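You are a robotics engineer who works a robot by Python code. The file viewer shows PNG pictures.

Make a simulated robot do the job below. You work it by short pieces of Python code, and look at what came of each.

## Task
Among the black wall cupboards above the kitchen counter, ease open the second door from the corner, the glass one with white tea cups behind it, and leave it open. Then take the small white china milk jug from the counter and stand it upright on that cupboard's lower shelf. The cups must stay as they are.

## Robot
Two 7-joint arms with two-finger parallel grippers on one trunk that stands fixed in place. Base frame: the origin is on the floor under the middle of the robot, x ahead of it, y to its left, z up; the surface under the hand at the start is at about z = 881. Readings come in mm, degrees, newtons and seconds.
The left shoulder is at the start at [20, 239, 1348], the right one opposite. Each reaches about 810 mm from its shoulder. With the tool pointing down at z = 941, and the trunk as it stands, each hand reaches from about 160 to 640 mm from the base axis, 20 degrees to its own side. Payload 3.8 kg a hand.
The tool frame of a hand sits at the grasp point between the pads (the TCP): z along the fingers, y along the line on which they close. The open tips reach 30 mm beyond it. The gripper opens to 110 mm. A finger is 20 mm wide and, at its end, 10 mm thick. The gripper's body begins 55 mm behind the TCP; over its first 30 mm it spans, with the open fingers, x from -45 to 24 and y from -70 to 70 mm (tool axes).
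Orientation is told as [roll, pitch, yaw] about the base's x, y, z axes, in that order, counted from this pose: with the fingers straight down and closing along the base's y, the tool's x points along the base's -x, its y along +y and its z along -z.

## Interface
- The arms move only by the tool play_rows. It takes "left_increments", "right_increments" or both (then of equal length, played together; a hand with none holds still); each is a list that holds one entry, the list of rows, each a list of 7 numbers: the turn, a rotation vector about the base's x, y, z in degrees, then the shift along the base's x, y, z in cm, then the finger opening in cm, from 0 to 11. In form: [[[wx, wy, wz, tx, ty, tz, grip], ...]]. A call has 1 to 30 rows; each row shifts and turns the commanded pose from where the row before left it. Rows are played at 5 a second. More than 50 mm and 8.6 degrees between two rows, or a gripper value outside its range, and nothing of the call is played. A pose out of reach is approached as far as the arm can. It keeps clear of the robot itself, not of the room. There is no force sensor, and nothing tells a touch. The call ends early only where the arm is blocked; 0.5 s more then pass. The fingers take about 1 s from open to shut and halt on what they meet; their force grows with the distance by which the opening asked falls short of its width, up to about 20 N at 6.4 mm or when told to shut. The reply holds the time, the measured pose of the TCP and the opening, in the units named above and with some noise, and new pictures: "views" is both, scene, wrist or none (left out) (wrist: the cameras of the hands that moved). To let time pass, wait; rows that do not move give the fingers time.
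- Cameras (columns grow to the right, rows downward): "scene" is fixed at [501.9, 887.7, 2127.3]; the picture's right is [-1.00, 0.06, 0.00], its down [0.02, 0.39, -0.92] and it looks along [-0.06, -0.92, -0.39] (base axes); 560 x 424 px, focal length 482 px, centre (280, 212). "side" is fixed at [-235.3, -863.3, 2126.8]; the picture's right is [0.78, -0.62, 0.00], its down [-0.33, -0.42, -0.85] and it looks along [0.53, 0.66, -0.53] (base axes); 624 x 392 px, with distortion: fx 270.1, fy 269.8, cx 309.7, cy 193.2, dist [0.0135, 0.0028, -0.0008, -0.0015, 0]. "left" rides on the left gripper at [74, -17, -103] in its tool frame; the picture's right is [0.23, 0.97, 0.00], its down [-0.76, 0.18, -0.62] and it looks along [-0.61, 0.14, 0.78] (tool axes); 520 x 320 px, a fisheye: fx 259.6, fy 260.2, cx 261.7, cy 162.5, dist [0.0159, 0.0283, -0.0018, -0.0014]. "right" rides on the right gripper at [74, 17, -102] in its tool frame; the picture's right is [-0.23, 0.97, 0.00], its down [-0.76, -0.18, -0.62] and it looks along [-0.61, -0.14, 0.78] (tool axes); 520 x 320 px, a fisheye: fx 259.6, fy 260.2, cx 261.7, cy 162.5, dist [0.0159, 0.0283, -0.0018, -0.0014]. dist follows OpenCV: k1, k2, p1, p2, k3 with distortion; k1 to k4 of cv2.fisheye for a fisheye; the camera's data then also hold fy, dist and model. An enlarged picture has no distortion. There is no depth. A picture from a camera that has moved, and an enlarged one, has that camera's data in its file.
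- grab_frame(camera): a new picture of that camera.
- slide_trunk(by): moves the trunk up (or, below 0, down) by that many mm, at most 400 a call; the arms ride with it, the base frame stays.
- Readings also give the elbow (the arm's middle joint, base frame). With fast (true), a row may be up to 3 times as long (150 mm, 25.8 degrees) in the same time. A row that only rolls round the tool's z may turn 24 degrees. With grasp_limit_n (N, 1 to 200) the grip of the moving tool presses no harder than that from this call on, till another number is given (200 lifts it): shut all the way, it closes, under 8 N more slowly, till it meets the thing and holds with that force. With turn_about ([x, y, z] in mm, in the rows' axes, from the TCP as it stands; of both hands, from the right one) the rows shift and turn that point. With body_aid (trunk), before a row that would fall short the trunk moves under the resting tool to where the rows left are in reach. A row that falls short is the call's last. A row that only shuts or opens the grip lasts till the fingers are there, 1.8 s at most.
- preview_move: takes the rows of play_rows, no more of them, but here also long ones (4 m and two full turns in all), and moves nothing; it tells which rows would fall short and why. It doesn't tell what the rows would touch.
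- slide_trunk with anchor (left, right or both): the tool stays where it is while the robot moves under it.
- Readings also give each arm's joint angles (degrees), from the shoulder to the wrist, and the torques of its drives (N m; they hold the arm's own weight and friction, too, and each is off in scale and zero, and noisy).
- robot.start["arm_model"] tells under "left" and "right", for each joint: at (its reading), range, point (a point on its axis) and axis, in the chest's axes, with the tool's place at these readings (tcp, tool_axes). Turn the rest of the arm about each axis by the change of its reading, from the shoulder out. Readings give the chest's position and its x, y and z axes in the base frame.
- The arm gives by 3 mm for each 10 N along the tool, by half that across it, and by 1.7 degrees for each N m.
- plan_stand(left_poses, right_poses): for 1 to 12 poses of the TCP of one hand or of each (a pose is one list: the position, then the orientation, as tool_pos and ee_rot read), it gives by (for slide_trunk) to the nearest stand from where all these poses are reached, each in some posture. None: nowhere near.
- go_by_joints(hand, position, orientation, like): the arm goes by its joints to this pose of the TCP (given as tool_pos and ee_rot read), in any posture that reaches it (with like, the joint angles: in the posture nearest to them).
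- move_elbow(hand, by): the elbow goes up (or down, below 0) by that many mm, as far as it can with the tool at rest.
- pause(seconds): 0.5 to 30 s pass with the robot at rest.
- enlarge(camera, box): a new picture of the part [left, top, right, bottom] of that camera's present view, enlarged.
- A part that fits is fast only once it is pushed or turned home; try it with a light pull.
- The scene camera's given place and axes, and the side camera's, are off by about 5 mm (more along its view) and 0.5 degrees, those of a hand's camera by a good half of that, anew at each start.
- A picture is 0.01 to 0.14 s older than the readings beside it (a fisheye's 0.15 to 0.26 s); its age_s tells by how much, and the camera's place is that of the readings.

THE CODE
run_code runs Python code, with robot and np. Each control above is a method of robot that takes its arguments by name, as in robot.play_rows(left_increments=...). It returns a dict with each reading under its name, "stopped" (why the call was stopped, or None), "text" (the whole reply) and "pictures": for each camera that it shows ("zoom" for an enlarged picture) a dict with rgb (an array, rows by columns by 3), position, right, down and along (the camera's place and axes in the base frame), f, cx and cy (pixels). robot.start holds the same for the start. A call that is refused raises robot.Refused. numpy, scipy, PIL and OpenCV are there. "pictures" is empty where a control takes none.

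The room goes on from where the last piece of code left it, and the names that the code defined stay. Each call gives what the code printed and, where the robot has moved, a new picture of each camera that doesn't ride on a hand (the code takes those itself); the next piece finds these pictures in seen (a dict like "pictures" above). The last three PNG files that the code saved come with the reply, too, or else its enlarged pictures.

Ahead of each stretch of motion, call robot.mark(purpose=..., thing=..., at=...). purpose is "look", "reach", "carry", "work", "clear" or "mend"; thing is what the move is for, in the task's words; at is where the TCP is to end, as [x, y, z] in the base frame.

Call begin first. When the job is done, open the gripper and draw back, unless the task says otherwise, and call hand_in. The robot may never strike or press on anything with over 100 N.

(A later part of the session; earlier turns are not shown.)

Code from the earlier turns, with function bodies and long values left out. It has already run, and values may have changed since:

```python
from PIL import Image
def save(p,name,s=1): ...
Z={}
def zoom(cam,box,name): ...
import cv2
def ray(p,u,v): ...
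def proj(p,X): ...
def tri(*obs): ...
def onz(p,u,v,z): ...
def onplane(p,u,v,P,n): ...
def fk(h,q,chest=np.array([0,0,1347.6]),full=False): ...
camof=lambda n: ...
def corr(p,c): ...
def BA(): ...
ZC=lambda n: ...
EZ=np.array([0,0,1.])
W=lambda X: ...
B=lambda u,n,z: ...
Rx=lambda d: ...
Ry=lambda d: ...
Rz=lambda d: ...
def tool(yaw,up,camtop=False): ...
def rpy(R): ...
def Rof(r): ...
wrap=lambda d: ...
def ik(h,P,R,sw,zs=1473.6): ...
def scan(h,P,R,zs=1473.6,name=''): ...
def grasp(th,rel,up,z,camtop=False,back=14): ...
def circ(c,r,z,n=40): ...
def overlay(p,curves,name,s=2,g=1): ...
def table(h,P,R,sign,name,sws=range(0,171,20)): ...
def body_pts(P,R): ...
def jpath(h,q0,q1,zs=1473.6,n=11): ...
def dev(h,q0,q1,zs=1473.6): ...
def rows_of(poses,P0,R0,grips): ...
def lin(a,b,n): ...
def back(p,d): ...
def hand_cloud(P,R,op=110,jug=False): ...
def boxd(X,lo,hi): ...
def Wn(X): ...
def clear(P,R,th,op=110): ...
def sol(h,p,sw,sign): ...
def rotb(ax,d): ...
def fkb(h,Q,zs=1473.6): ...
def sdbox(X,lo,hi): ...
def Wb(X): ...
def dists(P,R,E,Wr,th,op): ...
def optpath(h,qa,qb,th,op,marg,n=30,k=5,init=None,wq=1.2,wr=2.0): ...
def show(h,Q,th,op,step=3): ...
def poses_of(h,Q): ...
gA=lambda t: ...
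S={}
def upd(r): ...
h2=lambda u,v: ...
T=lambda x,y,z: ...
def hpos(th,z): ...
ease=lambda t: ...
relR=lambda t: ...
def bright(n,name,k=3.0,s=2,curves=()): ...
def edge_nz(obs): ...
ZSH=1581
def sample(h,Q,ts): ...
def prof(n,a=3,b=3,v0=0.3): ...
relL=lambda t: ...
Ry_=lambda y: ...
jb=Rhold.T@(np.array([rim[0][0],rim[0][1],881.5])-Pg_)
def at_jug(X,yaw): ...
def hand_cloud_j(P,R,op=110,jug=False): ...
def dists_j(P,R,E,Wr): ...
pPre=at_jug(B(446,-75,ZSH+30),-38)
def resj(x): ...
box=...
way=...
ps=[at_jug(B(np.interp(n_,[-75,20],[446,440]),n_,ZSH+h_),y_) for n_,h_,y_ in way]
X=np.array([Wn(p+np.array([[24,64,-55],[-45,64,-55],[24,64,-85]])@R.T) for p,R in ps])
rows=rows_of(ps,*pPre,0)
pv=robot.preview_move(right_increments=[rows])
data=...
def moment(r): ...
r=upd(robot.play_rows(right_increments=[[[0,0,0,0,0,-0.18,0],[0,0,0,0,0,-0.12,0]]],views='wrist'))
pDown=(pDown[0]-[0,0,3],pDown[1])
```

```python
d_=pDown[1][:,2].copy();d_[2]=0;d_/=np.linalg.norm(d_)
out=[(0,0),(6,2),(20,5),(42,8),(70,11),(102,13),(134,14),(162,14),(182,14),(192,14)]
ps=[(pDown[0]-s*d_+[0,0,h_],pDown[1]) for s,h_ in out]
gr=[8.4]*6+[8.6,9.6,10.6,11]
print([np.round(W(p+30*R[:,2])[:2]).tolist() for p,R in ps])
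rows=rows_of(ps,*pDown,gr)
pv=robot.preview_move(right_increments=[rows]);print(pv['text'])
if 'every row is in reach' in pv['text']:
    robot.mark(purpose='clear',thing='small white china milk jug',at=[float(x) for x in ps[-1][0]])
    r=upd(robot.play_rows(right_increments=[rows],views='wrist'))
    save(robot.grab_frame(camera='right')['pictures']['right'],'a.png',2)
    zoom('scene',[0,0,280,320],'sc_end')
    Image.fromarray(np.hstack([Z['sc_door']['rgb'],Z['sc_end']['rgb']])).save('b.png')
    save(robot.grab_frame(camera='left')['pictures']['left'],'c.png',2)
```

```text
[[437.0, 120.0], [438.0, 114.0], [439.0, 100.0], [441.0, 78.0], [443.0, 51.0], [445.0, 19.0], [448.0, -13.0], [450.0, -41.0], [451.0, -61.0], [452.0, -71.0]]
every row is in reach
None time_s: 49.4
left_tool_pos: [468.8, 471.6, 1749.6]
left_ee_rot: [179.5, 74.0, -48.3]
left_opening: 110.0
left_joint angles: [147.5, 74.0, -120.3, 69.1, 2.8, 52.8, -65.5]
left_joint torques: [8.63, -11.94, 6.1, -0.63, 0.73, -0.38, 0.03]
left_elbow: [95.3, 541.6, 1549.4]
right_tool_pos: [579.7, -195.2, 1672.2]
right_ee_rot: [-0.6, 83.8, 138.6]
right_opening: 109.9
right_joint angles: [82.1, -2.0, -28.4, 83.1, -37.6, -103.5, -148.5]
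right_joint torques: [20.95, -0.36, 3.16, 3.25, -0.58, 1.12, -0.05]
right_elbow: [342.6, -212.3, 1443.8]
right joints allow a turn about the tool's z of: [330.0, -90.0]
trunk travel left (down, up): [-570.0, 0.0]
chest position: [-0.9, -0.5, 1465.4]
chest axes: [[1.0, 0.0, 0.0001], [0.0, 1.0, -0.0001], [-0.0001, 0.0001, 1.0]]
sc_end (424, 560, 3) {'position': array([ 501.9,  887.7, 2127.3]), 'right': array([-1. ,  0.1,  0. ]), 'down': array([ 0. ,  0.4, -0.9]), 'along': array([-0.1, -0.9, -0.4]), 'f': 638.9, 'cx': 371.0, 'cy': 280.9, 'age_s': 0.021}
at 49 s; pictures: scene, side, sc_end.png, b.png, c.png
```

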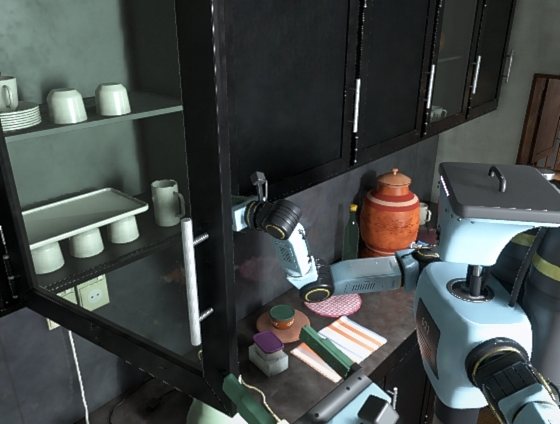

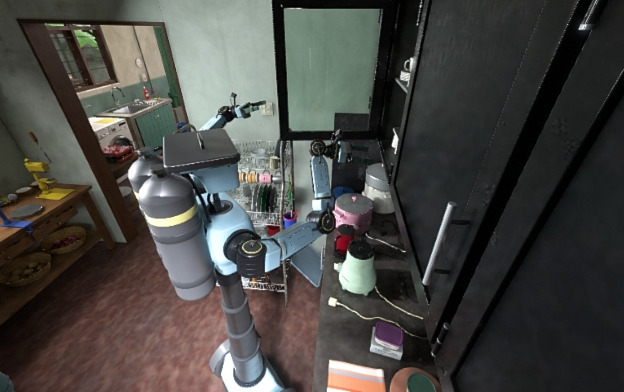

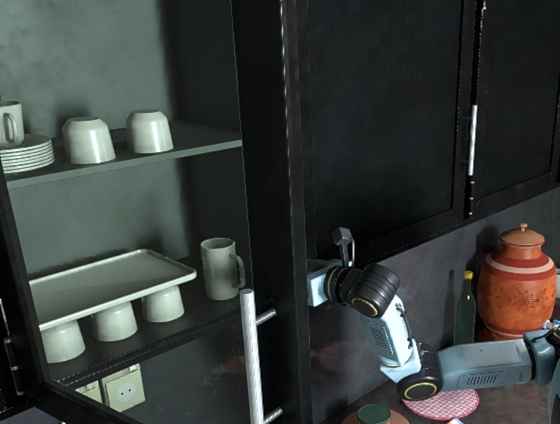

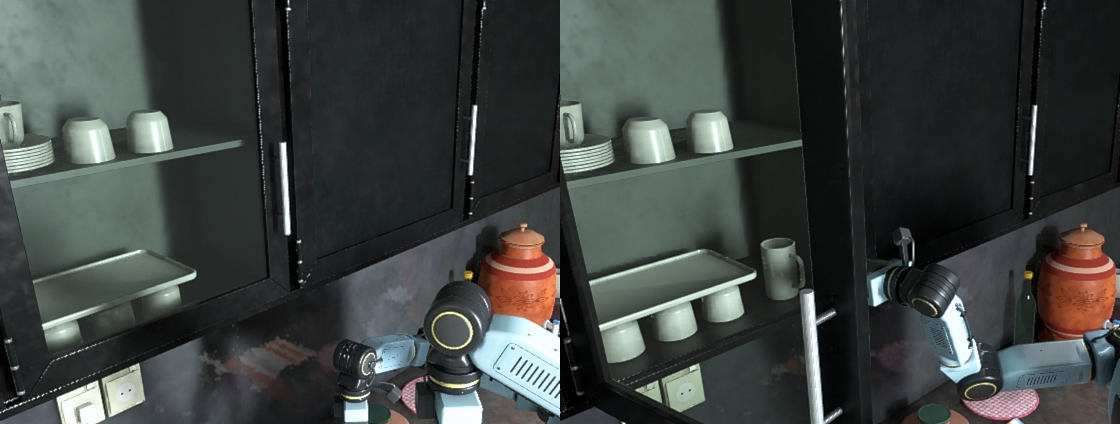

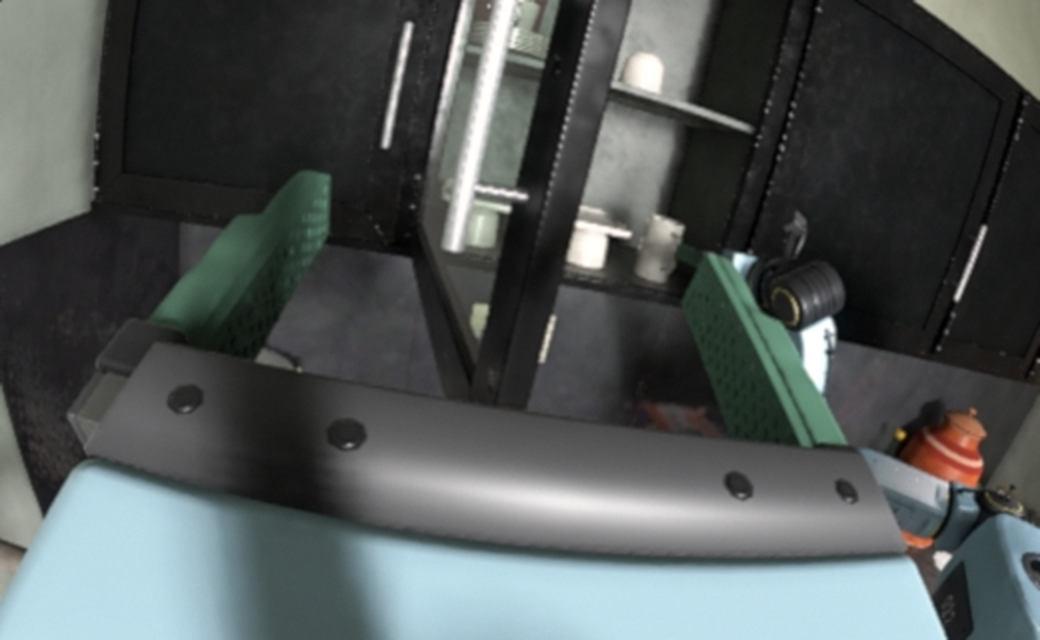

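Request:
hand_in()

```text
Handed in.
```

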